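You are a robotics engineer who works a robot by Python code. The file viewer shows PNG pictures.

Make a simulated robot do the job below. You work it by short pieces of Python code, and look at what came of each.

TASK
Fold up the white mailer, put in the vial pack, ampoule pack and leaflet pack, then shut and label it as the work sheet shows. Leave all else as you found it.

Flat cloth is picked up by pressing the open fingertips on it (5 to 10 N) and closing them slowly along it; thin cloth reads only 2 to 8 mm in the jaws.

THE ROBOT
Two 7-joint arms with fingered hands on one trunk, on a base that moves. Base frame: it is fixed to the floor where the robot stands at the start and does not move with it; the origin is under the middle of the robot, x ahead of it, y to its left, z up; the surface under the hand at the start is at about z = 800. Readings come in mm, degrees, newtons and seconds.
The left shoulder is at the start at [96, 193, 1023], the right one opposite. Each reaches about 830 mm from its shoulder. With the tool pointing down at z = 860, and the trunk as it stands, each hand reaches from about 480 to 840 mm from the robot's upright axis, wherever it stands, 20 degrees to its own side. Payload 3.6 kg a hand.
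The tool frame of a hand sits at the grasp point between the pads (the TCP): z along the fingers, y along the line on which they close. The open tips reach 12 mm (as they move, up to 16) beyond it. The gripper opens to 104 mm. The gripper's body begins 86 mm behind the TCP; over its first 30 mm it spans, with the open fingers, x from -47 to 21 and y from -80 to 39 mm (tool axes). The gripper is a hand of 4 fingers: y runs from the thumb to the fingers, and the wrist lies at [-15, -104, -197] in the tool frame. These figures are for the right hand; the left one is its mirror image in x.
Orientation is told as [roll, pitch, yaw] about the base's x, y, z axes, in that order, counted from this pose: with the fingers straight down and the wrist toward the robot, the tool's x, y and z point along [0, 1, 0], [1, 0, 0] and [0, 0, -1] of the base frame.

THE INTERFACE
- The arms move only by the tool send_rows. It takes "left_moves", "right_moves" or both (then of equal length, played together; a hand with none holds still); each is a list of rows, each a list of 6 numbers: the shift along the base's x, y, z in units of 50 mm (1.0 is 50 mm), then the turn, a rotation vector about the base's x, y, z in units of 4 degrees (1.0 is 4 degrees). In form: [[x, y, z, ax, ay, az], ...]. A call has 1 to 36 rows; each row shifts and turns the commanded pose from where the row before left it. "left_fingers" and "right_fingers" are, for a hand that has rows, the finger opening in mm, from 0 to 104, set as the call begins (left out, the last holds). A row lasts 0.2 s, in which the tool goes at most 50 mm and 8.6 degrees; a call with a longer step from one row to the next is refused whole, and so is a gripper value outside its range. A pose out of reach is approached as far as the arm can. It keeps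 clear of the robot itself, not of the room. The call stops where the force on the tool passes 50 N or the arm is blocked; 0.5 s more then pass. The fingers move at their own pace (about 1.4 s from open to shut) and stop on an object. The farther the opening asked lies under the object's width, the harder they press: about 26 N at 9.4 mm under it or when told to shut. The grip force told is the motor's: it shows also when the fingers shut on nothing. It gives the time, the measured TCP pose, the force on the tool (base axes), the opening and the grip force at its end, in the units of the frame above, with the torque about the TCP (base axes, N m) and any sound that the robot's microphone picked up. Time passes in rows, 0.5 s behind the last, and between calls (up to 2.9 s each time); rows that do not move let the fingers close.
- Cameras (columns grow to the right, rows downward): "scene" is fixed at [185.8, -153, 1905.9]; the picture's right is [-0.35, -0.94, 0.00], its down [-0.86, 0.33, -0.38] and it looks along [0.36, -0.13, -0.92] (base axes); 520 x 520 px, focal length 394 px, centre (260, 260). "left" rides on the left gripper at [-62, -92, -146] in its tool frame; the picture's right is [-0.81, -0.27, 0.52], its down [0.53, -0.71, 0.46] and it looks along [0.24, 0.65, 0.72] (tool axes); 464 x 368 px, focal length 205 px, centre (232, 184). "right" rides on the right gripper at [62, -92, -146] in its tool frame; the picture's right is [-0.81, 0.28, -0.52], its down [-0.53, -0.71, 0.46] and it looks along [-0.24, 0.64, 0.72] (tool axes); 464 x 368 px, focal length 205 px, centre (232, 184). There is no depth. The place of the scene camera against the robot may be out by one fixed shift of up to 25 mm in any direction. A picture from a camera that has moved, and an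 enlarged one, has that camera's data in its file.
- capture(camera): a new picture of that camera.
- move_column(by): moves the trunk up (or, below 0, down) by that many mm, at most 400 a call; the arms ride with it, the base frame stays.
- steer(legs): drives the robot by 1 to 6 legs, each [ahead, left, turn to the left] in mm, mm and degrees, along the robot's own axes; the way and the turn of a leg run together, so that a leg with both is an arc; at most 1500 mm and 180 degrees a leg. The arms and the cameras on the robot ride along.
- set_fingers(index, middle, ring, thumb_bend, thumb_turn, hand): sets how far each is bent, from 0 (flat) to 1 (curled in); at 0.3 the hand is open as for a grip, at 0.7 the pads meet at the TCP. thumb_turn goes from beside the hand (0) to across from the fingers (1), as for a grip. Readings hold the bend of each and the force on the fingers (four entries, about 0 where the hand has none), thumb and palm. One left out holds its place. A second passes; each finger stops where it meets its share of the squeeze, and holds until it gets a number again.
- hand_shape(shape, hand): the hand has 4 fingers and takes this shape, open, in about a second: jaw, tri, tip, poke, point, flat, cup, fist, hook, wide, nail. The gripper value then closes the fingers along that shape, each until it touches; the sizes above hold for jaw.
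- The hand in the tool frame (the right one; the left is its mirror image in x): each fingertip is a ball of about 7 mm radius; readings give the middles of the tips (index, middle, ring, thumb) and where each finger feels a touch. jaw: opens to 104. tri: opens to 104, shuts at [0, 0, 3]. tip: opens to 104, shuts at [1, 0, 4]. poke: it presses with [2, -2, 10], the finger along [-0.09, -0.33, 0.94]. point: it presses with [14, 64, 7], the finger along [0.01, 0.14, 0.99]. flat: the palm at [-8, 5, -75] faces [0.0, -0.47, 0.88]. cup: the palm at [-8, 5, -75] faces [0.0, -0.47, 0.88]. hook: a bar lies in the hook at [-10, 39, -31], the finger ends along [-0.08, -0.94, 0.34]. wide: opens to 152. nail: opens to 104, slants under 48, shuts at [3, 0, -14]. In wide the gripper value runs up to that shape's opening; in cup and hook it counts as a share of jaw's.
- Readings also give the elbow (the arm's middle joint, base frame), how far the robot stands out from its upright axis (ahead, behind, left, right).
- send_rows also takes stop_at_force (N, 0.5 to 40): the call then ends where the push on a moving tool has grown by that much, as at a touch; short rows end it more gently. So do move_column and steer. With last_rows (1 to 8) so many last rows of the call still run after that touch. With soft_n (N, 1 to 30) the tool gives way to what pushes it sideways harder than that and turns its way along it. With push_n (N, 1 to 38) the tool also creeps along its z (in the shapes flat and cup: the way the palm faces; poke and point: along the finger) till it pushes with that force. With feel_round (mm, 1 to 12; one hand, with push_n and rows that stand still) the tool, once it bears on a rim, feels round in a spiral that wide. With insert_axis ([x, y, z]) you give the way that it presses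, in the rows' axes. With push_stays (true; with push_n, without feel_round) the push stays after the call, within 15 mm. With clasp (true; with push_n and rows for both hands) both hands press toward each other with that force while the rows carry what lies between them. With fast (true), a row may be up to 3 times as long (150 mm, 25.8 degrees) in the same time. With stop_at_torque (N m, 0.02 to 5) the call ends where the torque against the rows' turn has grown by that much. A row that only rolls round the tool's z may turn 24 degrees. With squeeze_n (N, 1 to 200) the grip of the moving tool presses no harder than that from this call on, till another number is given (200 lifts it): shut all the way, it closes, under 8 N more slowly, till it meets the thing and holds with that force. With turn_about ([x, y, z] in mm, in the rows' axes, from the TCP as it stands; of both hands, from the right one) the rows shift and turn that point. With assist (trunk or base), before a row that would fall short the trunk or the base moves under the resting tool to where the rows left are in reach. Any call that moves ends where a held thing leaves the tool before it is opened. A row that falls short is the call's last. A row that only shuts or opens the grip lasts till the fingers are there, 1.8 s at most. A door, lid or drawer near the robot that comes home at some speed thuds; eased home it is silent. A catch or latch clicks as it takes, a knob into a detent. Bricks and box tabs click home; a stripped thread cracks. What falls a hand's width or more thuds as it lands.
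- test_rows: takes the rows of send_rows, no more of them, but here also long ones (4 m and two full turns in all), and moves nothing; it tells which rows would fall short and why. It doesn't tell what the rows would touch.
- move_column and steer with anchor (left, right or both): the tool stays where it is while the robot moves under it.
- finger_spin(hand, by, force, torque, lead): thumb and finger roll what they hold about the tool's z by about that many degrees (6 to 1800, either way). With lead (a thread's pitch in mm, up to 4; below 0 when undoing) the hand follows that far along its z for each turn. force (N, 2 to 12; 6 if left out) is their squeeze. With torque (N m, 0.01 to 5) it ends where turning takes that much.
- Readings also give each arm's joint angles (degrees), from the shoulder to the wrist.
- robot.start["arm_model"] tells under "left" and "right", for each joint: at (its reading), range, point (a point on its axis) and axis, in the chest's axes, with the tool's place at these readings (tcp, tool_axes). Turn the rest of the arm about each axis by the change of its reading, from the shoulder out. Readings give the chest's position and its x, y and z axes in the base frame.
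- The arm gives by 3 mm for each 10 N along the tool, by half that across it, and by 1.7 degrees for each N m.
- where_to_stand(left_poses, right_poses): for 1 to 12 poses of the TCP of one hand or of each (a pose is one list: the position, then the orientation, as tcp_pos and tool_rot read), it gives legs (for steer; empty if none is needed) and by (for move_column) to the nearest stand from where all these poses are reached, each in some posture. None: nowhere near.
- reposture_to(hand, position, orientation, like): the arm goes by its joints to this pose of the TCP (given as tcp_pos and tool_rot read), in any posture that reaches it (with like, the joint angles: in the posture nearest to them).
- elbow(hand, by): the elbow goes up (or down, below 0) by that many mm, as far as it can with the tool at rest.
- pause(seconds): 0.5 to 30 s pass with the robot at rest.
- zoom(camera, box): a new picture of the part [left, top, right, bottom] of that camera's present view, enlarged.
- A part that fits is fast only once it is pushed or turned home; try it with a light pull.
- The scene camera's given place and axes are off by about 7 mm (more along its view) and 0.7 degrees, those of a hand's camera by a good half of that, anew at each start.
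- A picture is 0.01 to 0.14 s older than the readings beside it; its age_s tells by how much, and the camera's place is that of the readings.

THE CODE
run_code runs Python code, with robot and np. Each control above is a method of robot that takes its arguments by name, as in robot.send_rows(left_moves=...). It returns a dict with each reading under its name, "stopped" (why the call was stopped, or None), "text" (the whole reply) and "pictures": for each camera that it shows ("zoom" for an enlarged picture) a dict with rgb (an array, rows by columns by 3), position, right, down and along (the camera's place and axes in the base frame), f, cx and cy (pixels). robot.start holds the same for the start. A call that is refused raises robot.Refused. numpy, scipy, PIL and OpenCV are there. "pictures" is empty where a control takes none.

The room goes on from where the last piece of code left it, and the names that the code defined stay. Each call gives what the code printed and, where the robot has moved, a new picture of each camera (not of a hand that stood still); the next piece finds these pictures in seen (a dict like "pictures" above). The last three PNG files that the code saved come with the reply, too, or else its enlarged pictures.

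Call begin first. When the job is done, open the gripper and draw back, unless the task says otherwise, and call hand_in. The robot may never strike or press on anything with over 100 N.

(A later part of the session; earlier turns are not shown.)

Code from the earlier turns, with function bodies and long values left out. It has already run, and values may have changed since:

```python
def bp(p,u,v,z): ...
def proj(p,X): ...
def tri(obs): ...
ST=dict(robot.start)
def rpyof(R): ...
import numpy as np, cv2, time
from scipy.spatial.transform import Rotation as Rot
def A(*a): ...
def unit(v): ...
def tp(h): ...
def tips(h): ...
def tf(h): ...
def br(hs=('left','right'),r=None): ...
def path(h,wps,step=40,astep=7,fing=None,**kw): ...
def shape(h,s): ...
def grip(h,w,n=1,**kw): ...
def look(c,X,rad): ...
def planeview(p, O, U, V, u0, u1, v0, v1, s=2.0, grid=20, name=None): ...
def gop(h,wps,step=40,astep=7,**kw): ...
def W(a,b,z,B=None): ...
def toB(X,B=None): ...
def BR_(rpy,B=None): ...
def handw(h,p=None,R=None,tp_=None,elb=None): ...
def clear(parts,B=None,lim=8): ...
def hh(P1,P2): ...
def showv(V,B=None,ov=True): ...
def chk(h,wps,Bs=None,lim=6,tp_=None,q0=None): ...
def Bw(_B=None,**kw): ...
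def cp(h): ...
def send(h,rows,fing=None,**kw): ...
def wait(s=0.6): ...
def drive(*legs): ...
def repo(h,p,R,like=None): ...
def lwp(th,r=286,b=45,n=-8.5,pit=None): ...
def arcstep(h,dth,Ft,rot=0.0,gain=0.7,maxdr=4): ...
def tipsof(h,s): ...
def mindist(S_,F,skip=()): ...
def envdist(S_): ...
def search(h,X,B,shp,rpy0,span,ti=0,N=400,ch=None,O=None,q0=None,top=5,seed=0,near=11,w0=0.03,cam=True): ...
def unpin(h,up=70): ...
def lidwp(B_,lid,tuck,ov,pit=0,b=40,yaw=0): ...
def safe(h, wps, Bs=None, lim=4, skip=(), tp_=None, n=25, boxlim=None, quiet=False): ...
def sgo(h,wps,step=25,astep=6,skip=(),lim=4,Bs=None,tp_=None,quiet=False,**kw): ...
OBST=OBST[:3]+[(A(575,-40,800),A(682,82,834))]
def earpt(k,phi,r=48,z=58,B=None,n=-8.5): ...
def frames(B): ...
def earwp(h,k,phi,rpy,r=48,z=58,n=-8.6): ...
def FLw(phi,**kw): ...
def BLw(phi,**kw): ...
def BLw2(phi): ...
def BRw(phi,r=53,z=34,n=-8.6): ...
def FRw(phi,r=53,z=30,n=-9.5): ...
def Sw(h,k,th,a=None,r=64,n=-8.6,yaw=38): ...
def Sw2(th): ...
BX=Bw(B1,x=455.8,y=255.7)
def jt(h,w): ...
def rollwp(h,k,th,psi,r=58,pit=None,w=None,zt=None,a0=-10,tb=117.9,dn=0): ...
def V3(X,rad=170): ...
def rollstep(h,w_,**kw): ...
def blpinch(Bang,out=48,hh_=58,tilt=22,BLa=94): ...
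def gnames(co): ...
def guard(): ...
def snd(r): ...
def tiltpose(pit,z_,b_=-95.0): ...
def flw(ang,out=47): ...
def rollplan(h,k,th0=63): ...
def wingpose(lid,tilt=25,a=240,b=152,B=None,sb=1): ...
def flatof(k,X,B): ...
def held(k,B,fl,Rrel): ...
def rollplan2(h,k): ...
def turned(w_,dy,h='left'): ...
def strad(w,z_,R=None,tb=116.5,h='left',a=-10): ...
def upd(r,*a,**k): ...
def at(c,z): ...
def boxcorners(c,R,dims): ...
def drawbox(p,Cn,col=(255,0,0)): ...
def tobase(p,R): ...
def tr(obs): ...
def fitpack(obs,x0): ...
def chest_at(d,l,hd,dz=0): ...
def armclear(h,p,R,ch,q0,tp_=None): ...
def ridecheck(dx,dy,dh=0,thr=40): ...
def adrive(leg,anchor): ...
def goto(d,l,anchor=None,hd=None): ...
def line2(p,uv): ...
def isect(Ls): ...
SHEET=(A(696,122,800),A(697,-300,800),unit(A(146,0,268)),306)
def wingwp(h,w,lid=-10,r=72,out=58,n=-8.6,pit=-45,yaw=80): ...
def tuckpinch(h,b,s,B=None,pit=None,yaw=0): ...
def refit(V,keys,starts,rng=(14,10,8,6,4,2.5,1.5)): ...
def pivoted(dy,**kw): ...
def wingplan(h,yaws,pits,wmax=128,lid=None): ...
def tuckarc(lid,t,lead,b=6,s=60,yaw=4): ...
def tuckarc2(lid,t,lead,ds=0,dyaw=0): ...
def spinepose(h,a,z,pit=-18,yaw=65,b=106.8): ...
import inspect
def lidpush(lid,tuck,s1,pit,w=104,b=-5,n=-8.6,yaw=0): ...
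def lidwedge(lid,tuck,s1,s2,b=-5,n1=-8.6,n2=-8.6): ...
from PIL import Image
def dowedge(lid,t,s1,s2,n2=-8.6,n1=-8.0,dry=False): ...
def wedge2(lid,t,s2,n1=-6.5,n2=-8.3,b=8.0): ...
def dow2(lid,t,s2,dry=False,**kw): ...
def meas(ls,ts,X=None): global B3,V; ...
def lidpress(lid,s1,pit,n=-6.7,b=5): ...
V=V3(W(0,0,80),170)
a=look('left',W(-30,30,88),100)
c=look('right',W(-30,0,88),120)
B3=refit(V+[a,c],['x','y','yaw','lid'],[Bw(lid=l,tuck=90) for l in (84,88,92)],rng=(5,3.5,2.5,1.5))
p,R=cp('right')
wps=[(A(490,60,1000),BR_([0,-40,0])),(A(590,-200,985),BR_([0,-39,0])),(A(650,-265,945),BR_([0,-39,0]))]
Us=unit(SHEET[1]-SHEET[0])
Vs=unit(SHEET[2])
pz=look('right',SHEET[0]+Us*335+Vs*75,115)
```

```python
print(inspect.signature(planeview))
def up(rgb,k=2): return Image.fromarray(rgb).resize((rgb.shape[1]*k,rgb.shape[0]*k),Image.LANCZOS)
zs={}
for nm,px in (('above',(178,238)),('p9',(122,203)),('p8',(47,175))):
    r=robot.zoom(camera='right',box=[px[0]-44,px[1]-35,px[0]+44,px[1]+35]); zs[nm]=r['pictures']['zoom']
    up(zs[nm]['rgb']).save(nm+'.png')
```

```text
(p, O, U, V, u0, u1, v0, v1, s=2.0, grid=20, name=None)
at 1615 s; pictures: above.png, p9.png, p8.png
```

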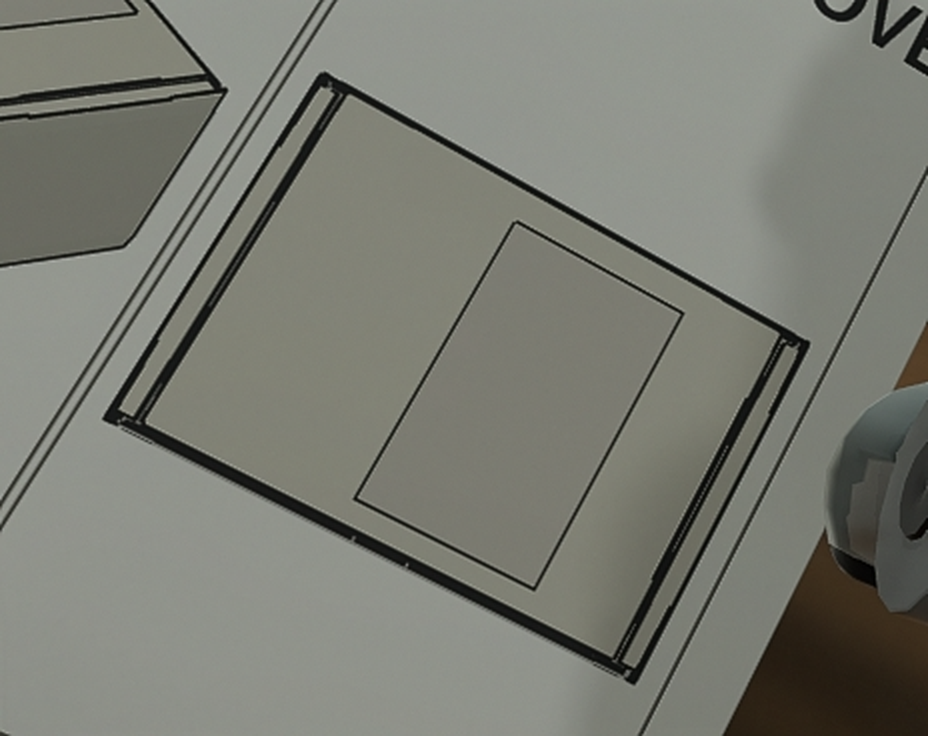

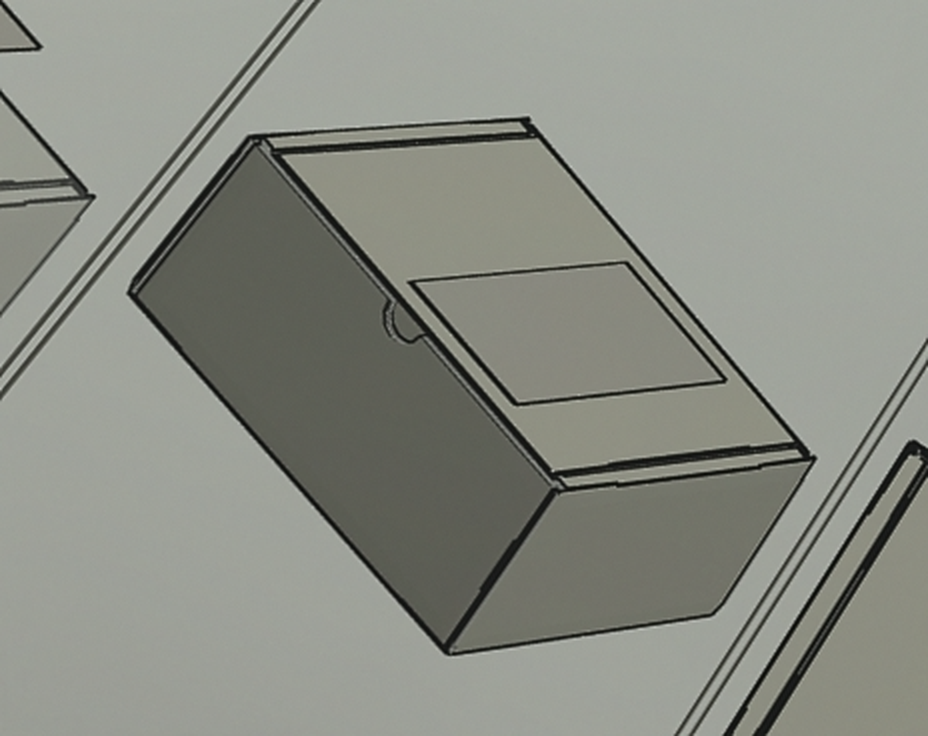

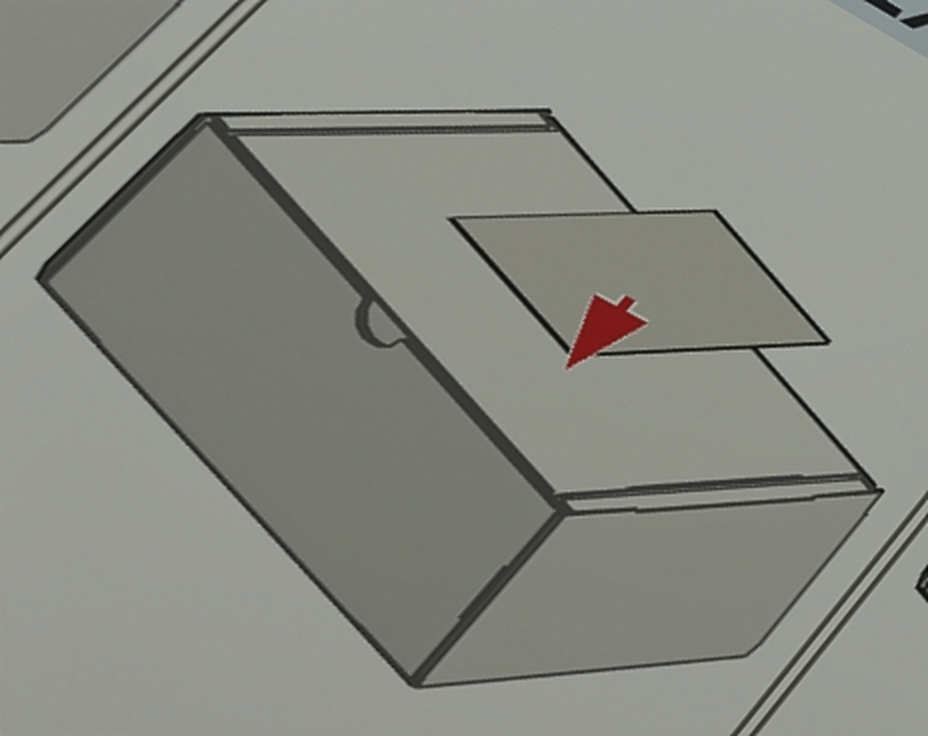

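```python
import cv2
src=np.float32([[324,75],[807,345],[634,681],[106,417]]); dst=np.float32([[71,110.6],[71,-110.6],[-71,-110.6],[-71,110.6]])
H=cv2.getPerspectiveTransform(src,dst)
L=cv2.perspectiveTransform(np.float32([[[516,222],[684,314],[535,589],[355,498]]]),H)[0]; print(L.round(1),L.mean(0))
print(cv2.perspectiveTransform(np.float32([[[353,537],[407,564],[345,97],[779,341],[613,656],[148,422]]]),H)[0].round(1))
src=np.float32([[528,120],[814,459],[557,491],[252,137]])
H=cv2.getPerspectiveTransform(src,dst)
L=cv2.perspectiveTransform(np.float32([[[627,263],[727,380],[517,404],[410,283]]]),H)[0]; print(L.round(1),L.mean(0))
s=look('scene',A(495,-133,865),90); Image.fromarray(s['rgb']).save('a.png')
```

```text
[[ 57.7  18.2]
 [ 58.1 -58.9]
 [-57.7 -58.8]
 [-57.7  18.3]] [  0.1 -20.3]
[[-69.9  11.6]
 [-69.9 -11.1]
 [ 67.6  99.5]
 [ 67.  -99.2]
 [-66.4 -98.5]
 [-66.2  97.1]]
[[ 59.9  19.6]
 [ 60.5 -56.9]
 [-54.3 -57.5]
 [-55.7  18.9]] [  2.6 -19. ]
at 1615 s; pictures: a.png
```

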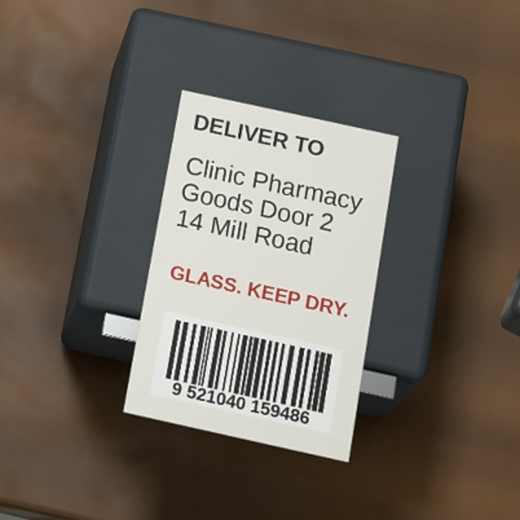

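```python
wps=[(A(560,-215,975),BR_([0,-25,0])),(A(500,-185,960),BR_([0,-15,0]))]
r=sgo('right',wps,lim=15); br('right')
XL=A(493,-133,865)
v1=look('right',XL,85); vs=look('scene',XL,90)
Image.fromarray(v1['rgb']).save('a.png'); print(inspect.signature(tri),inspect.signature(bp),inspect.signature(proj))
```

```text
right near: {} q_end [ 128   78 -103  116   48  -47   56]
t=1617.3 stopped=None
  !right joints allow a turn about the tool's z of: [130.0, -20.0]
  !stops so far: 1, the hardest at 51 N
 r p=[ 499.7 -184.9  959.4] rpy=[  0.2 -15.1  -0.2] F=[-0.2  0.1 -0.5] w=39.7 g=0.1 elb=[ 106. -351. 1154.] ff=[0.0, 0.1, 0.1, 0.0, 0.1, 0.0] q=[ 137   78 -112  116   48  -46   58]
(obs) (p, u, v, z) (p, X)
at 1617 s; pictures: scene, right, a.png
```

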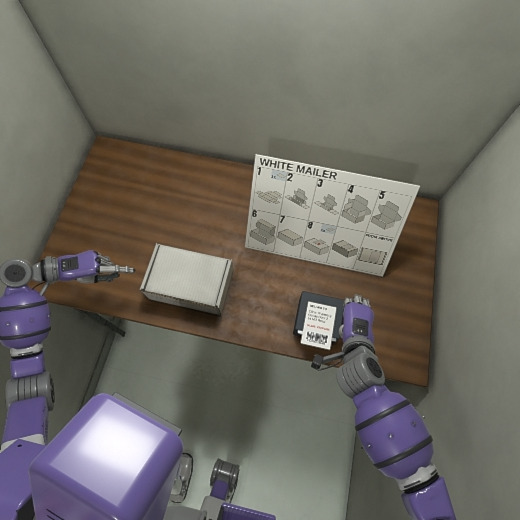

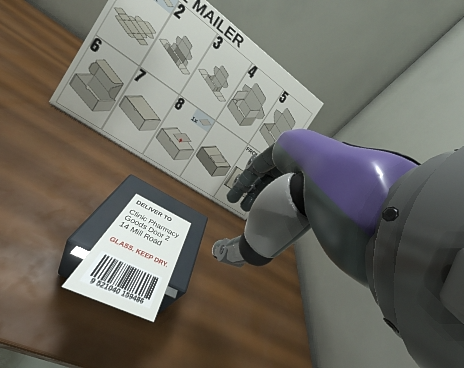

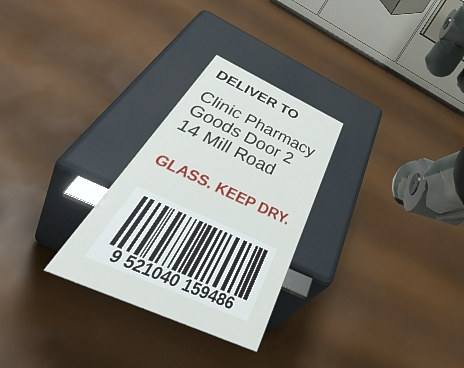

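```python
c1=[(217,55),(343,123),(258,352),(44,271)]; c2=[(182,91),(398,136),(349,462),(123,412)]
try:
    o=[tri([(v1,*a_),(s,*b_)]) for a_,b_ in zip(c1,c2)]
except Exception as e:
    print(e); o=[tri([(v1,a_),(s,b_)]) for a_,b_ in zip(c1,c2)]
for x in o: print(x)
from scipy.optimize import least_squares
LC=np.array([[58,38.5,0],[58,-38.5,0],[-58,-38.5,0],[-58,38.5,0.]])
def labpts(x): return x[:3]+LC@Rot.from_euler('xyz',x[3:],degrees=True).as_matrix().T
def labfit(obs,x0,fix=None):
    def f(x):
        P=labpts(x); r=[]
        for v,cs in obs:
            for X,c in zip(P,cs):
                if c is not None: r+=list((np.array(proj(v,X))[:2]-c)*np.linalg.norm(X-v['position'] if False else 1))
        if fix: r+=[(x[i]-val)*5 for i,val in fix.items()]
        return r
    s_=least_squares(f,np.array(x0,float)); return s_.x,np.abs(s_.fun).max()
print(labfit([(v1,c1)],[493,-133,865,0,0,0])); print(labfit([(v1,c1)],[493,-133,865,0,0,0],{3:0,4:0})); print(labfit([(v1,c1),(s,c2)],[493,-133,865,0,0,0]))
```

```text
too many values to unpack (expected 2)
[544.3 -92.9 878.7]
[ 546.3 -168.4  877.2]
[ 433.1 -170.7  874.2]
[430.  -94.1 882.7]
(array([ 491.1, -130.7,  873.9,   -0.1,    0.4,    0.8]), np.float64(0.4064121339478959))
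(array([ 491.3, -130.7,  873.6,   -0. ,    0.1,    0.8]), np.float64(0.5050482327011423))
(array([ 489.2, -131.6,  876.8,    0.2,    2.2,    0.5]), np.float64(3.556851506252883))
at 1617 s; pictures: none, as the robot has not moved
```

```python
wps=[(A(440,-150,970),BR_([0,-40,0])),(A(395,-135,930),BR_([0,-65,0])),(A(390,-131,884),BR_([0,-82,0])),(A(445,-131,875),BR_([0,-82,0]))]
chk('right',wps); print(safe('right',wps))
print(OBST)
```

```text
0 err0 [ 123   90 -114  140  -11  -50   97] elb [  39. -366. 1130.] {} (499, 'cam', 'index')
1 err0 [ 100   80 -127  134  -69  -81  128] elb [  79. -357. 1098.] {} (497, 'index', 'index')
2 err0 [  82   64 -121  112  -84 -103  135] elb [ 128. -323. 1031.] {} (496, 'index', 'index')
3 err0 [  80   60 -112  103  -80  -96  139] elb [ 143. -311. 1018.] {} (487, 'index', 'index')
right near: {'thumb-env': (6, 3)} q_end [  74   61 -103  103  -83  -92  139]
True
[(array([ 462., -194.,  800.]), array([579., -71., 867.])), (array([ 432., -175.,  862.]), array([470., -93., 867.])), (array([466., 203., 801.]), array([539., 303., 866.]))]
at 1617 s; pictures: none, as the robot has not moved
```

```python
r=upd(robot.elbow(hand='right',by=-170)); br('right')
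r=sgo('right',wps[:1],lim=12); br('right')
r=sgo('right',wps[1:3],lim=12); br('right')
v2=look('right',A(470,-131,872),75); Image.fromarray(v2['rgb']).save('a.png')
```

```text
t=1619.9 stopped=None
  !stops so far: 1, the hardest at 51 N
 r p=[ 499.7 -185.3  958.9] rpy=[  0.3 -15.1  -0.2] F=[-0.1 -0.8  0. ] w=39.7 g=0.0 elb=[ 112. -305.  993.] ff=[0.0, 0.0, 0.0, 0.1, 0.1, 0.0] q=[ 55  56  -9 116  43 -73  28]
right near: {} q_end [ 19  49  11 140  15 -52  39]
t=1621.4 stopped=None
  !right joints allow a turn about the tool's z of: [130.0, -40.0]
  !stops so far: 1, the hardest at 51 N
 r p=[ 440.3 -150.5  969.6] rpy=[  0.  -39.9  -0.2] F=[0.3 0.5 0.5] w=39.7 g=0.1 elb=[   0. -286.  933.] ff=[0.0, 0.0, 0.0, 0.0, 0.1, 0.0] q=[ 19  47  11 139  16 -52  37]
right near: {} q_end [  5   2  16 112 -13  34  25]
t=1623.5 stopped=None
  !right joints allow a turn about the tool's z of: [10.0, -110.0]
  !stops so far: 1, the hardest at 51 N
 r p=[ 389.2 -133.   885.2] rpy=[ -0.5 -82.1   0.7] F=[ 0.5 -0.5 -0.1] w=39.7 g=0.1 elb=[-97. -81. 846.] ff=[0.1, 0.0, 0.1, 0.0, 0.1, 0.1] q=[  5   3  16 112 -11  34  24]
at 1624 s; pictures: scene, right, a.png
```

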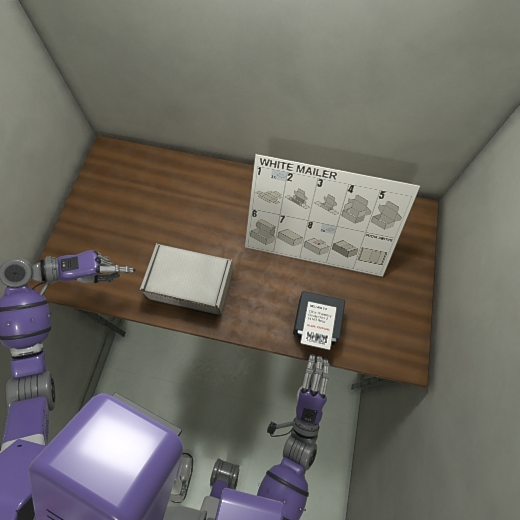

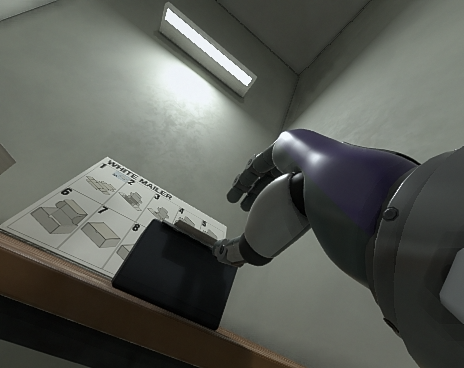

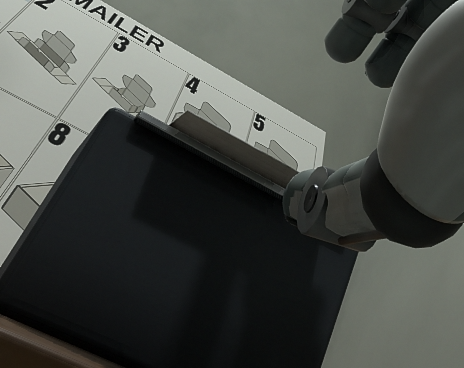

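```python
print('corner',tri([(v1,(44,271)),(v2,(187,109))]))
print('lip',tri([(v1,(63,191)),(v2,(139,114))]))
print('label edge at lip',bp(v2,170,126,873))
for z in (870,873,876): print(z,[bp(v1,*c,z).round(1) for c in c1],[bp(v1,*c,z).round(1) for c in ((63,191),(75,176),(308,297),(312,279))])
v3=look('right',A(450,-110,872),35); up(v3['rgb']).save('a.png')
print(tips('right').round(1))
```

```text
corner [431.5 -93.9 877.5]
lip [456.6 -81.7 875.4]
label edge at lip [443.6 -93.5 873. ]
870 [array([551.7, -91.2, 870. ]), array([ 552.8, -169.1,  870. ]), array([ 435. , -171.1,  870. ]), array([433.9, -92.4, 870. ])] [array([459.1, -79.7, 870. ]), array([465.7, -79.2, 870. ]), array([ 459.8, -182.8,  870. ]), array([ 467.1, -181.9,  870. ])]
873 [array([549. , -91.6, 873. ]), array([ 550.2, -168.3,  873. ]), array([ 434. , -170.4,  873. ]), array([433. , -92.8, 873. ])] [array([457.8, -80.2, 873. ]), array([464.2, -79.8, 873. ]), array([ 458.5, -181.9,  873. ]), array([ 465.7, -181. ,  873. ])]
876 [array([546.4, -92. , 876. ]), array([ 547.5, -167.6,  876. ]), array([ 433.1, -169.6,  876. ]), array([432. , -93.2, 876. ])] [array([456.4, -80.8, 876. ]), array([462.8, -80.4, 876. ]), array([ 457.1, -181. ,  876. ]), array([ 464.3, -180.1,  876. ])]
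[[ 396.9 -127.8  911.3]
 [ 396.6 -143.7  912.1]
 [ 393.5 -160.1  913.2]
 [ 388.  -133.   857.2]]
at 1624 s; pictures: a.png
```

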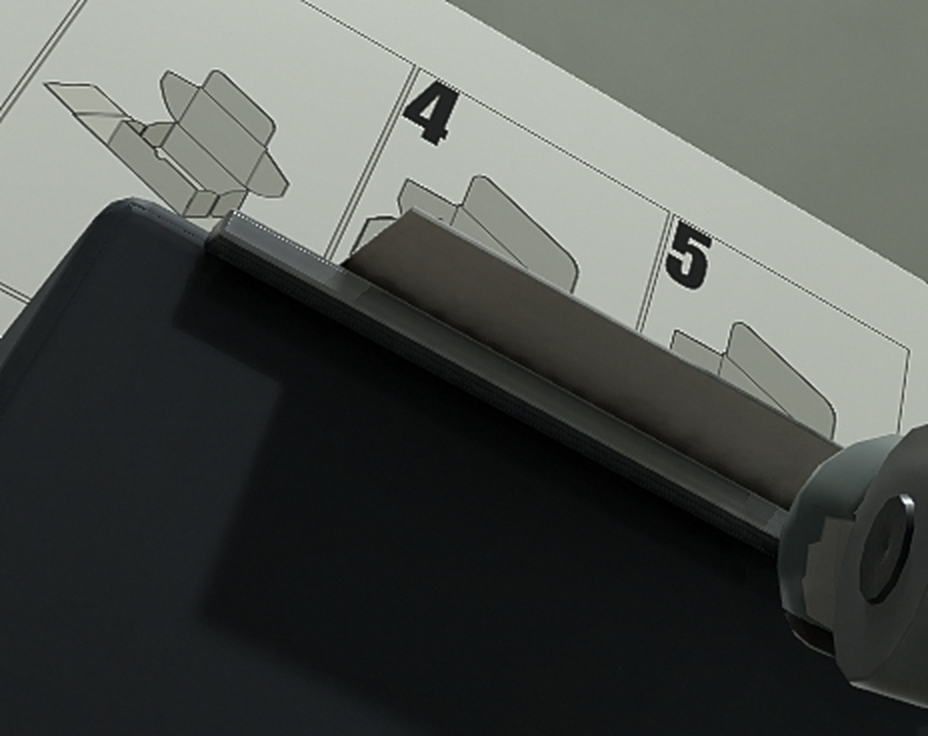

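```python
OBST[0]=(A(462,-194,800),A(579,-71,877)); OBST[1]=(A(456,-183,871),A(466,-80,877)); OBST.pop(2)
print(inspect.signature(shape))
r=upd(robot.hand_shape(shape='tri',hand='right')); r=grip('right',28,6); br('right'); print(ST['right_fingertips'])
Rg=BR_([0,-86,0.8])
r=gop('right',[(A(415,-131.3,877),Rg)],step=10); br('right'); print(tips('right').round(1))
v2=look('right',A(440,-131,876),50); vs=look('scene',A(440,-131,876),60)
Image.fromarray(v2['rgb']).save('a.png'); Image.fromarray(vs['rgb']).save('b.png')
```

```text
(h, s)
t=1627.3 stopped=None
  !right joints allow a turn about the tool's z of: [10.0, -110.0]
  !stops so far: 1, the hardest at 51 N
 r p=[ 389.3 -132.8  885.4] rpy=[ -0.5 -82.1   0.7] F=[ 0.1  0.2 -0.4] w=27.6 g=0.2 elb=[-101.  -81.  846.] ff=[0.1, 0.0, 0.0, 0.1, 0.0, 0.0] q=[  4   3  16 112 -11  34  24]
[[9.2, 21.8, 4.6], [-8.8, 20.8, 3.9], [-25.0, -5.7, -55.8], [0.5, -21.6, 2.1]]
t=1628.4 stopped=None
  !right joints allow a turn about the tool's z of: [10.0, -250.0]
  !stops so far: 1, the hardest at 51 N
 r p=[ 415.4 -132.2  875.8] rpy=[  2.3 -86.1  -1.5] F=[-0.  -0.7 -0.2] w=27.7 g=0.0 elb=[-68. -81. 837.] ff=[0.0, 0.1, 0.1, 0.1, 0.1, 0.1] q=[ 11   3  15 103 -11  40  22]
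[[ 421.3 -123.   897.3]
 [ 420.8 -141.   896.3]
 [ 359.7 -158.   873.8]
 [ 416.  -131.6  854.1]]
at 1628 s; pictures: scene, right, a.png, b.png
```

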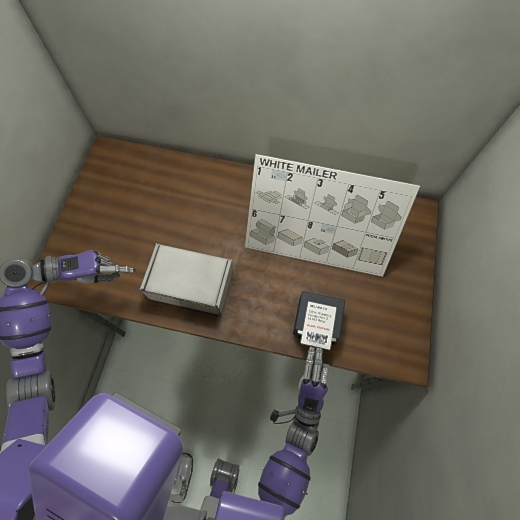

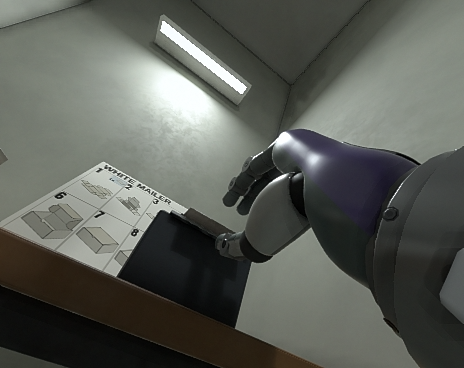

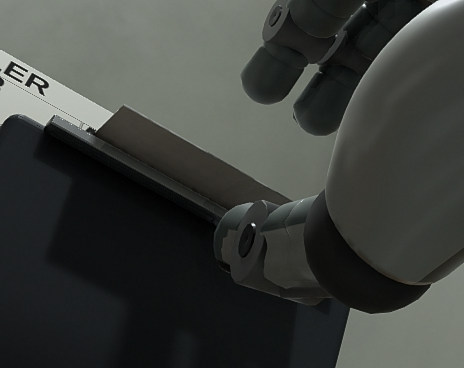

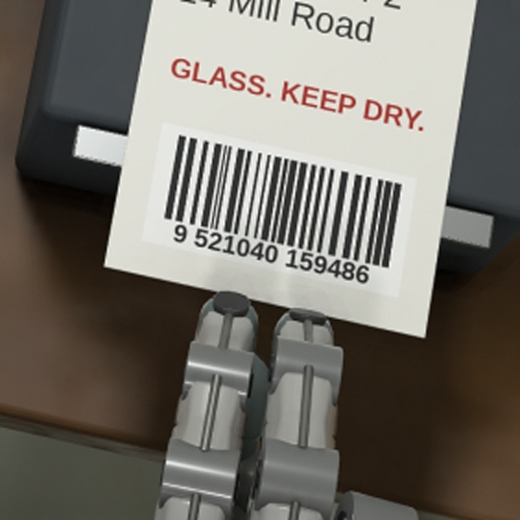

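```python
print(tri([(v1,(44,271)),(v2,(123,105))]))
r=path('right',[(A(438.5,-131.0,877),Rg)],step=5,stop_at_force=4); br('right')
r=grip('right',0,6,squeeze_n=10); br('right'); print(ST['right_fingertips'],ST['right_touch'])
r=wait(0.5); br('right')
v2=look('right',A(450,-131,876),60); vs=look('scene',A(480,-131,876),90)
Image.fromarray(v2['rgb']).save('a.png'); Image.fromarray(vs['rgb']).save('b.png')
```

```text
[431.9 -93.2 876.4]
t=1629.8 stopped=None
  !right joints allow a turn about the tool's z of: [10.0, -110.0]
  !stops so far: 1, the hardest at 51 N
 r p=[ 438.1 -130.1  877.2] rpy=[  2.3 -86.   -1.4] F=[0.1 0.1 0.1] w=27.7 g=0.1 elb=[-43. -80. 834.] ff=[0.0, 0.0, 0.1, 0.0, 0.0, 0.1] q=[ 15   4  14 100 -11  39  22]
t=1632.4 stopped=None
  !right joints allow a turn about the tool's z of: [10.0, -110.0]
  !stops so far: 1, the hardest at 51 N
 r p=[ 438.4 -129.9  877.6] rpy=[  2.1 -86.1  -1.2] F=[2.1 0.9 1.3] w=0.1 g=10.3 elb=[-43. -80. 834.] ff=[5.0, 5.0, 0.0, 0.0, 7.9, 0.1] q=[ 15   4  14 100 -11  39  22]
[[8.6, 3.8, 3.3], [-8.5, 4.6, 4.0], [-24.4, -7.0, -63.5], [-0.8, -7.2, 1.4]] [[9.2, -2.0, 3.1], [-9.7, -1.2, 3.9], None, [-0.1, -1.9, 1.8]]
t=1632.9 stopped=None
  !stops so far: 1, the hardest at 51 N
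 r p=[ 438.4 -129.9  877.6] rpy=[  2.1 -86.2  -1.3] F=[1.  0.1 1.3] w=0.1 g=10.1 elb=[-42. -82. 834.] ff=[5.1, 5.0, 0.0, 0.0, 7.9, 0.0] q=[ 15   4  14 100 -11  39  22]
at 1633 s; pictures: scene, right, a.png, b.png
```

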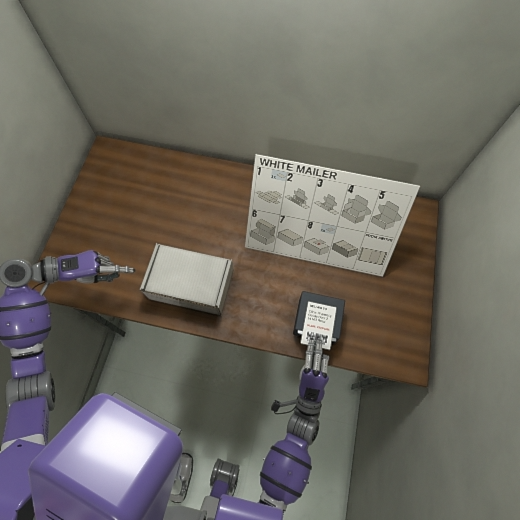

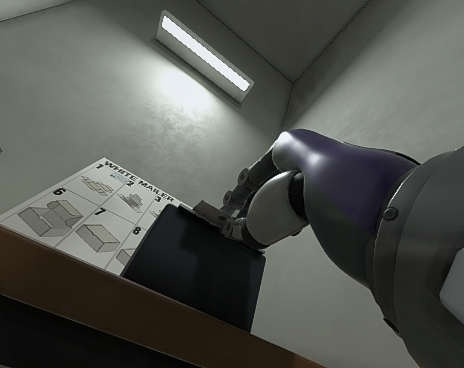

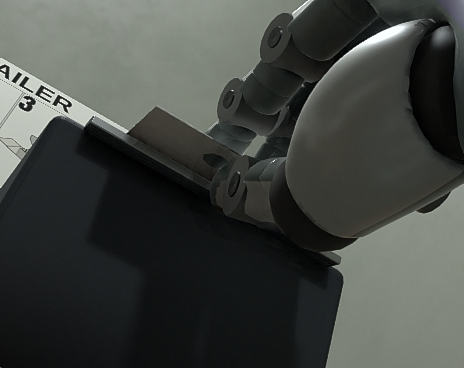

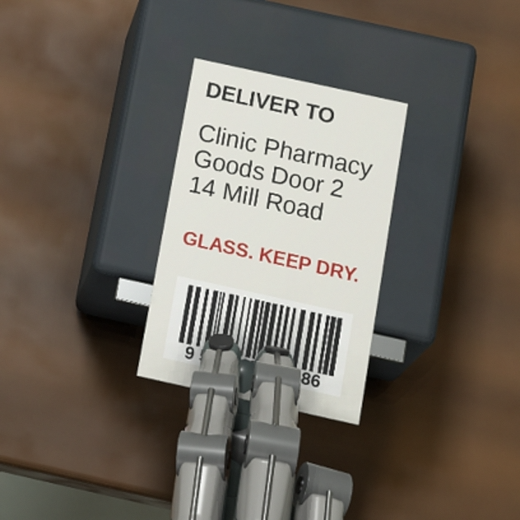

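```python
for i in range(4):
    r=send('right',[[-0.004,0,0.03,0,0,0]]*3,stop_at_force=6)
    print(r['stopped'],np.round(tf('right'),1),ST['right_finger forces'],tp('right')[0].round(1))
    if r['stopped']: break
v2=look('right',A(480,-131,885),80); vs=look('scene',A(485,-131,885),90)
Image.fromarray(v2['rgb']).save('a.png'); Image.fromarray(vs['rgb']).save('b.png')
```

```text
None [ 0.4 -0.2  0.7] [4.4, 4.6, 0.0, 0.0, 8.8, 0.0] [ 436.9 -132.1  881.4]
None [0.6 0.4 0. ] [4.2, 4.4, 0.1, 0.0, 8.6, 0.0] [ 436.5 -131.7  886.1]
None [0.5 0.2 1.1] [4.5, 4.5, 0.0, 0.0, 8.9, 0.0] [ 437.8 -131.6  890.3]
None [ 0.3  0.8 -0.4] [4.4, 4.6, 0.1, 0.0, 9.0, 0.1] [ 436.1 -131.5  896. ]
at 1637 s; pictures: scene, right, a.png, b.png
```

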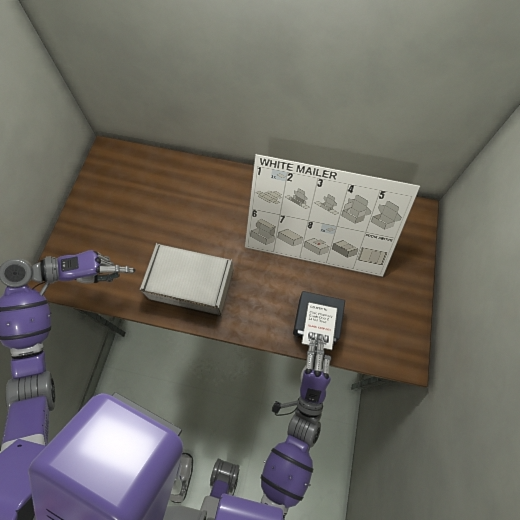

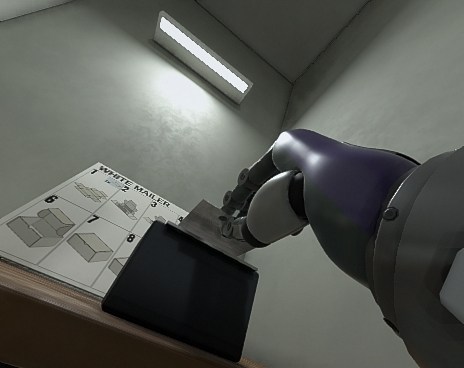

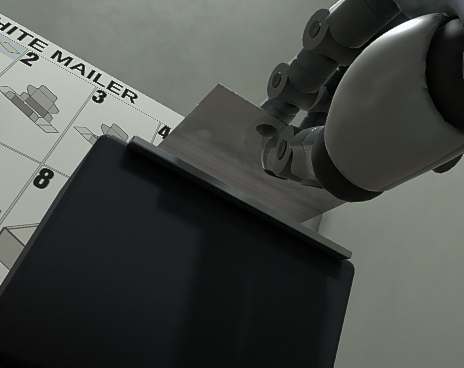

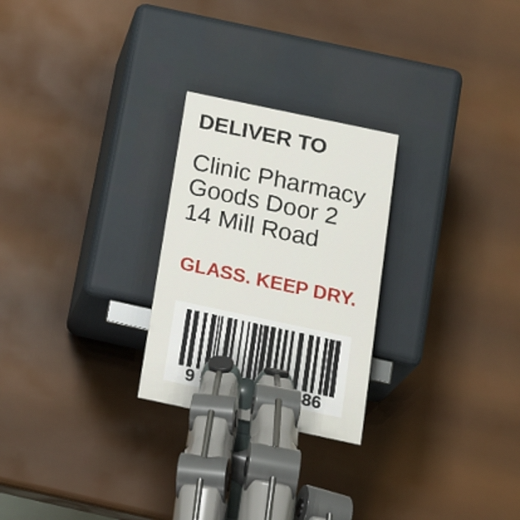

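```python
p,R=cp('right'); r=path('right',[(p+A(-4,0,25),R),(p+A(-6,0,60),R)],step=6); br('right')
Xc=tp('right')[0]+A(50,0,-8)
v2=look('right',Xc,85); vs=look('scene',Xc,90); vl=look('left',Xc,110)
Image.fromarray(v2['rgb']).save('a.png'); Image.fromarray(vs['rgb']).save('b.png'); Image.fromarray(vl['rgb']).save('c.png')
```

```text
t=1639.6 stopped=None
  !right joints allow a turn about the tool's z of: [10.0, -110.0]
  !stops so far: 1, the hardest at 51 N
 r p=[ 428.4 -132.6  956.9] rpy=[  2.3 -86.1  -1.4] F=[-0.2  0.8 -0.4] w=0.1 g=9.8 elb=[ -61. -100.  838.] ff=[4.4, 4.5, 0.0, 0.0, 8.9, 0.1] q=[ 12   7  14 118 -10  24  25]
at 1640 s; pictures: scene, right, a.png, b.png, c.png
```

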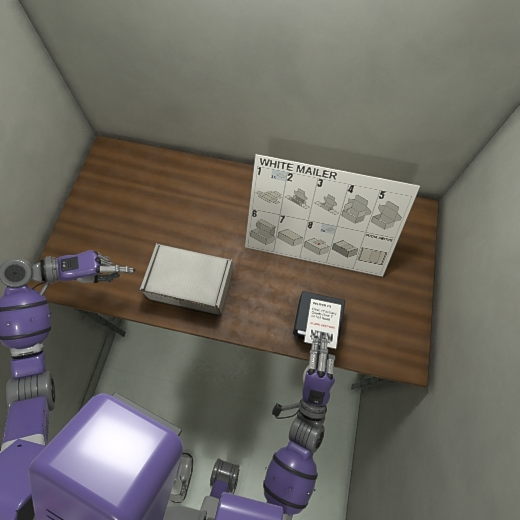

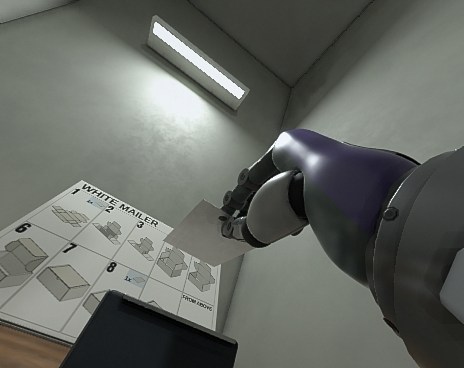

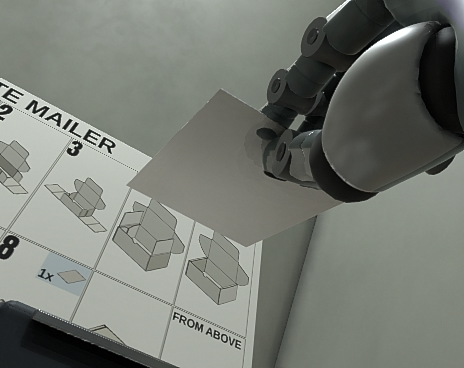

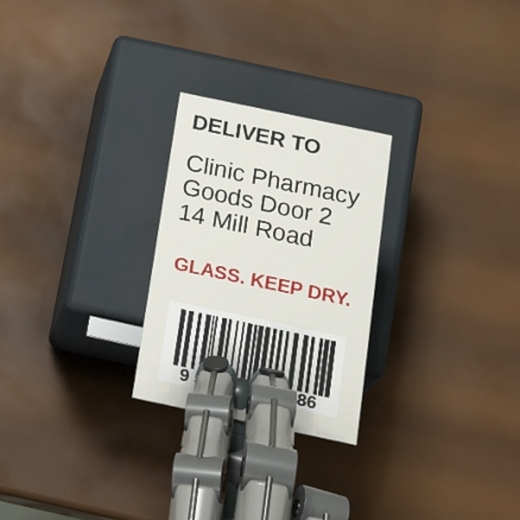

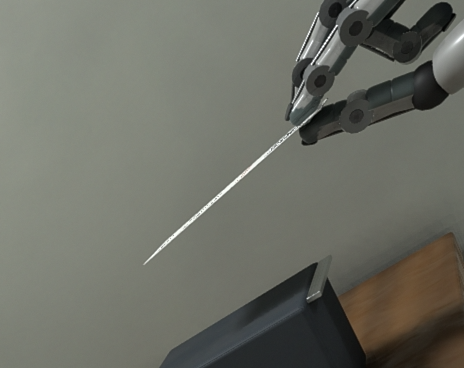

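```python
cr=[(126,185),(247,247),None,(221,88)]; cs=[(180,93),(392,135),(357,445),(132,398)]
p,R=tp('right'); x0=[*(p+A(52,0,-10)),0,10,0]
for obs in ([(v2,cr)],[(vs,cs)],[(v2,cr),(vs,cs)]):
    x,e=labfit(obs,x0); print(x.round(1),round(e,1),'tool',(R.T@(x[:3]-p)).round(1),[np.round(proj(vl,P)[:2]) for P in labpts(x)])
print([tri([(v2,a_),(vs,b_)]).round(1) for a_,b_ in zip(cr,cs) if a_])
print(tips('right').round(1))
```

```text
[ 479.1 -134.2  950.    -0.     7.1    1.1] 0.0 tool [-2.4 -3.4 51. ] [array([140., 267.]), array([163., 242.]), array([327.,  97.]), array([319., 109.])]
[ 480.7 -135.4  938.7   -0.6    7.9    1.2] 0.2 tool [ -3.7 -14.6  53.4] [array([148., 286.]), array([169., 259.]), array([332., 116.]), array([325., 130.])]
[ 478.  -134.1  949.6   -0.5    7.8    1.1] 2.5 tool [-2.4 -3.9 49.9] [array([143., 267.]), array([165., 242.]), array([328.,  95.]), array([321., 108.])]
[array([533.6, -94.7, 942.2]), array([ 535.5, -170.9,  942.4]), array([420.3, -97. , 956.9])]
[[ 432.6 -123.7  960. ]
 [ 433.4 -140.9  961.1]
 [ 362.7 -159.   956.8]
 [ 430.8 -133.4  949.1]]
at 1640 s; pictures: none, as the robot has not moved
```

```python
xl=A(478.7,-134.2,949.8,-0.2,7.4,1.1); p,R=tp('right')
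Lp=R.T@(xl[:3]-p); LR=R.T@Rot.from_euler('xyz',xl[3:],degrees=True).as_matrix(); print(Lp)
def lidz(a): return 90.1-(69.5-a)*np.tan(np.radians(3))
def labpose(th,h,a=58,b=-20.3,dyaw=0):
    Rl=Rot.from_euler('xyz',[0,th,BX['yaw']+dyaw],degrees=True).as_matrix()
    Xf=W(a,b,lidz(a)+h); c=Xf-Rl@A(58,0,0); R=Rl@LR.T
    return c-R@Lp,R
for th in (12,14,16,18):
    w_=labpose(th,0.5); print(th,w_[0].round(),rpyof(w_[1]).round(1),clear(handw('right',*w_),BX,15))
wps=[(A(440,0,985),cp('right')[1]),labpose(12,70),labpose(15,25),labpose(15,0.5)]
chk('right',wps); print(safe('right',wps))
def leftpress(a,b,h,pit=-28,yaw=-62):
    R=BR_([0,pit,yaw]); t=np.array(ST['left_fingertips'])[0]; return W(a,b,lidz(a)+7+h)-R@t,R
wl=[leftpress(48,-20,60),leftpress(48,-20,3)]
chk('left',wl); print(hh(handw('left',*wl[1]),handw('right',*wps[3])))
```

```text
[-2.5 -3.7 50.6]
12 [492. 228. 915.] [  2.3 -81.5  -2.5] {'thumb-F': -5.6, 'thumb-lid': 2.3, 'thumb-tuck': 2.4}
14 [493. 228. 919.] [  1.8 -79.5  -2. ] {'thumb-F': -1.4, 'thumb-lid': 6.5, 'thumb-tuck': 6.6}
16 [494. 228. 922.] [  1.5 -77.5  -1.7] {'thumb-F': 3.0, 'thumb-lid': 10.7, 'thumb-tuck': 10.9}
18 [495. 228. 926.] [  1.2 -75.5  -1.5] {'thumb-F': 7.5}
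0 err0 [ 14  -8  -2 124 -19  16  12] elb [-47.  -9. 836.] {} (357, 'index', 'index')
1 err0 [ 30 -22 -31  96  40  28 -70] elb [ 34.  75. 856.] {} (128, 'index', 'index')
2 err0 [ 30 -18 -32  92  45  32 -71] elb [ 36.  60. 850.] {} (122, 'index', 'index')
3 err0 [ 33 -15 -35  88  48  38 -69] elb [ 46.  43. 845.] {'thumb-F': 0.8} (122, 'index', 'index')
right near: {'thumb-box': (1, 3)} q_end [ 32 -16 -34  88  46  37 -68]
False
0 err0 [ 74  19  -5  74  75 -80 -54] elb [233. 433. 947.] {} (368, 'index', 'index')
1 err0 [ 70  18  -5  69  75 -76 -62] elb [220. 428. 931.] {'index-lid': 2.9, 'thumb-lid': 2.6} (372, 'index', 'index')
(58, 'thumb', 'index')
at 1640 s; pictures: none, as the robot has not moved
```

```python
r=sgo('right',[(A(440,-20,990),cp('right')[1])],lim=10,step=20); br('right')
r=upd(robot.elbow(hand='right',by=90)); br('right')
r=sgo('right',[labpose(14,75)],lim=10,step=20); br('right')
r=sgo('right',[labpose(17,20)],lim=8,step=10); br('right')
Xc=W(0,-20,110)
v2=look('right',Xc,110); vs=look('scene',W(0,0,95),150); vl=look('left',Xc,110)
Image.fromarray(v2['rgb']).save('a.png'); Image.fromarray(vs['rgb']).save('b.png'); Image.fromarray(vl['rgb']).save('c.png')
```

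```text
right near: {} q_end [ 14  -5   0 125 -17  14  14]
t=1642.4 stopped=None
  !right joints allow a turn about the tool's z of: [30.0, -210.0]
  !stops so far: 1, the hardest at 51 N
 r p=[439.8 -18.2 990.4] rpy=[  2.5 -85.9  -1.6] F=[0.5 0.2 0.5] w=0.1 g=9.4 elb=[ -34. -119.  837.] ff=[4.3, 4.5, 0.1, 0.0, 8.8, 0.1] q=[ 16  13 -12 124  53  22 -50]
t=1643.9 stopped=None
  !stops so far: 1, the hardest at 51 N
 r p=[439.  -20.  989.9] rpy=[  2.4 -86.1  -1.7] F=[ 0.2  0.1 -0.2] w=0.1 g=10.1 elb=[  70. -271.  927.] ff=[4.1, 4.4, 0.1, 0.0, 8.6, 0.0] q=[ 40  49 -51 124  89  64 -70]
right near: {} q_end [ 55   2 -60  98  93  61 -97]
t=1647.0 stopped=None
  !right joints allow a turn about the tool's z of: [60.0, -80.0]
  !stops so far: 1, the hardest at 51 N
 r p=[491.6 227.3 994.5] rpy=[  2.1 -79.8  -2.2] F=[-1.  -0.2  0.1] w=0.1 g=9.7 elb=[158. -39. 864.] ff=[4.3, 5.0, 0.0, 0.1, 9.3, 0.1] q=[ 55   2 -61  99  92  62 -96]
right near: {} q_end [ 53   3 -62  93  91  63 -91]
t=1648.5 stopped=None
  !right joints allow a turn about the tool's z of: [60.0, -80.0]
  !stops so far: 1, the hardest at 51 N
 r p=[493.3 227.8 943.1] rpy=[  1.4 -76.5  -1.5] F=[-0.3  0.5 -0.6] w=0.1 g=9.6 elb=[149. -42. 860.] ff=[4.3, 5.0, 0.0, 0.1, 9.4, 0.0] q=[ 53   3 -62  93  91  63 -90]
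at 1648 s; pictures: scene, right, a.png, b.png, c.png
```

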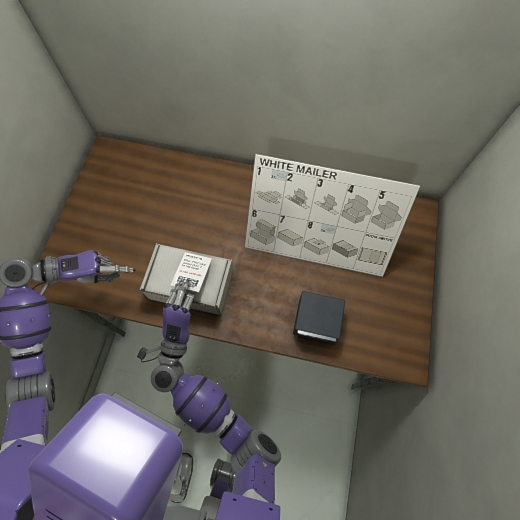

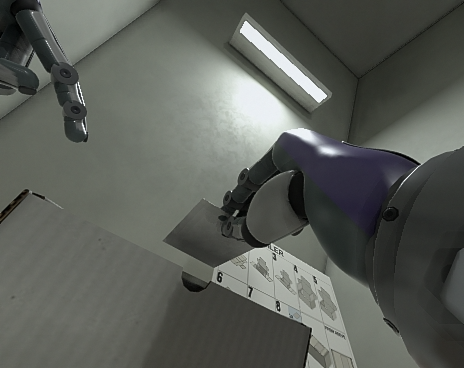

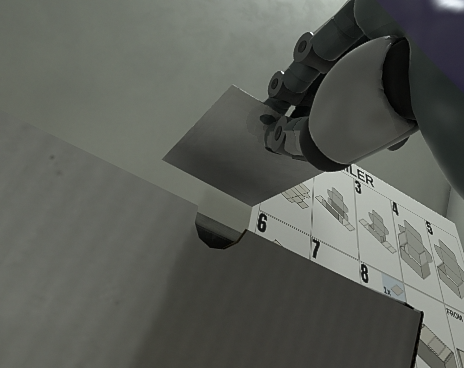

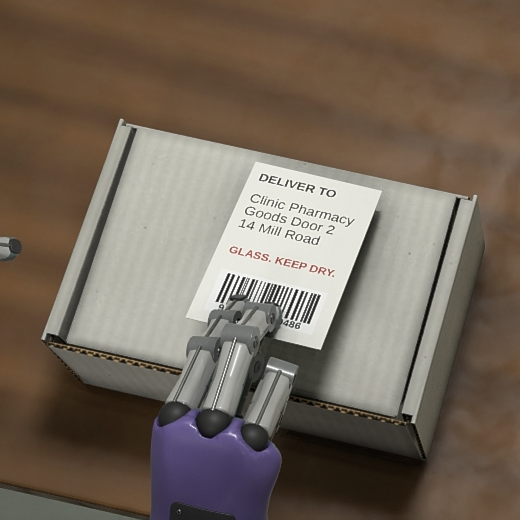

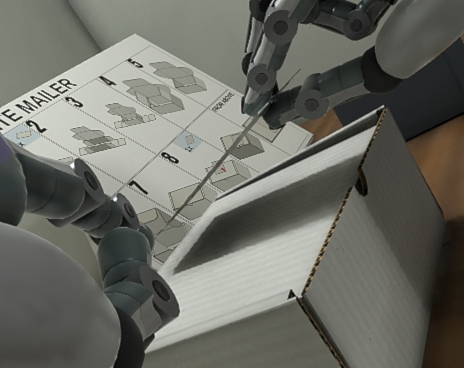

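```python
def boxfit4(v,cs,z=88.8):
    P=np.array([[70.5,110.6],[70.5,-110.6],[-70.5,-110.6],[-70.5,110.6]])
    def f(x):
        B=Bw(x=x[0],y=x[1],yaw=x[2],z=x[3]); return np.concatenate([np.array(proj(v,W(a_,b_,z,B))[:2])-c for (a_,b_),c in zip(P,cs)])
    s_=least_squares(f,[BX['x'],BX['y'],BX['yaw'],BX['z']]); x=s_.x
    return Bw(x=x[0],y=x[1],yaw=x[2],z=x[3]),np.abs(s_.fun).max()
Bs_,e=boxfit4(vs,[(121,120),(477,196),(416,423),(41,338)]); print({k:round(Bs_[k],1) for k in('x','y','z','yaw')},e)
x,e=labfit([(vs,[(256,162),(382,190),(321,350),(187,318)])],[*W(2,-20,126),0,17,0]); print(x.round(1),e)
print([toB(P,Bs_).round(1) for P in labpts(x)])
x,e=labfit([(v2,[(163,159),(252,207),None,(234,85)])],[*W(2,-20,126),0,17,0]); print(x.round(1),e)
print([toB(P).round(1) for P in labpts(x)])
print('notch',np.round(proj(v2,W(-71,0,77.5))[:2]),'front corner',np.round(proj(v2,W(-71,-105.5,87.5))[:2]))
for c,h in zip([(256,162),(382,190),(321,350),(187,318)],(109.5,109.5,143.4,143.4)): print(toB(bp(vs,*c,Bs_['z']+h),Bs_).round(1))
```

```text
{'x': np.float64(542.5), 'y': np.float64(247.4), 'z': np.float64(797.0), 'yaw': np.float64(0.2)} 0.7825246414565754
[546.9 230.4 908.3   0.9  16.7   0.1] 0.31989265035997505
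[array([60.1, 21.4, 95.2]), array([ 59.6, -55.6,  94.1]), array([-51.5, -55.4, 127.4]), array([-51. ,  21.6, 128.5])]
[545.4 223.9 929.    1.4  17.4  -0. ] 1.8758328224066645e-12
[array([ 60.6,  17.2, 110.6]), array([ 60. , -59.8, 108.8]), array([-50.7, -59.8, 143.6]), array([-50.1,  17.2, 145.4])]
notch [211. 248.] front corner [419. 316.]
[ 54.5  17.3 109.5]
[ 54.  -58.9 109.5]
[-56.  -59.  143.4]
[-54.9  17.1 143.4]
at 1648 s; pictures: none, as the robot has not moved
```

```python
r=path('right',[labpose(17,6,a=58,b=-19.8)],step=4,stop_at_force=3); br('right')
vs=look('scene',W(25,-10,92),110); vl=look('left',W(20,-20,95),70); vs0=look('scene',W(0,0,95),150)
up(vs['rgb']).save('a.png'); up(vl['rgb']).save('c.png'); Image.fromarray(vs0['rgb']).save('b.png')
```

```text
t=1649.7 stopped=None
  !right joints allow a turn about the tool's z of: [60.0, -90.0]
  !stops so far: 1, the hardest at 51 N
 r p=[494.2 228.1 930. ] rpy=[  1.4 -76.4  -1.5] F=[ 0.4 -0.7 -1. ] w=0.1 g=10.4 elb=[142. -44. 855.] ff=[4.0, 4.9, 0.1, 0.0, 8.9, 0.0] q=[ 53   3 -63  91  90  63 -88]
at 1650 s; pictures: scene, right, a.png, c.png, b.png
```

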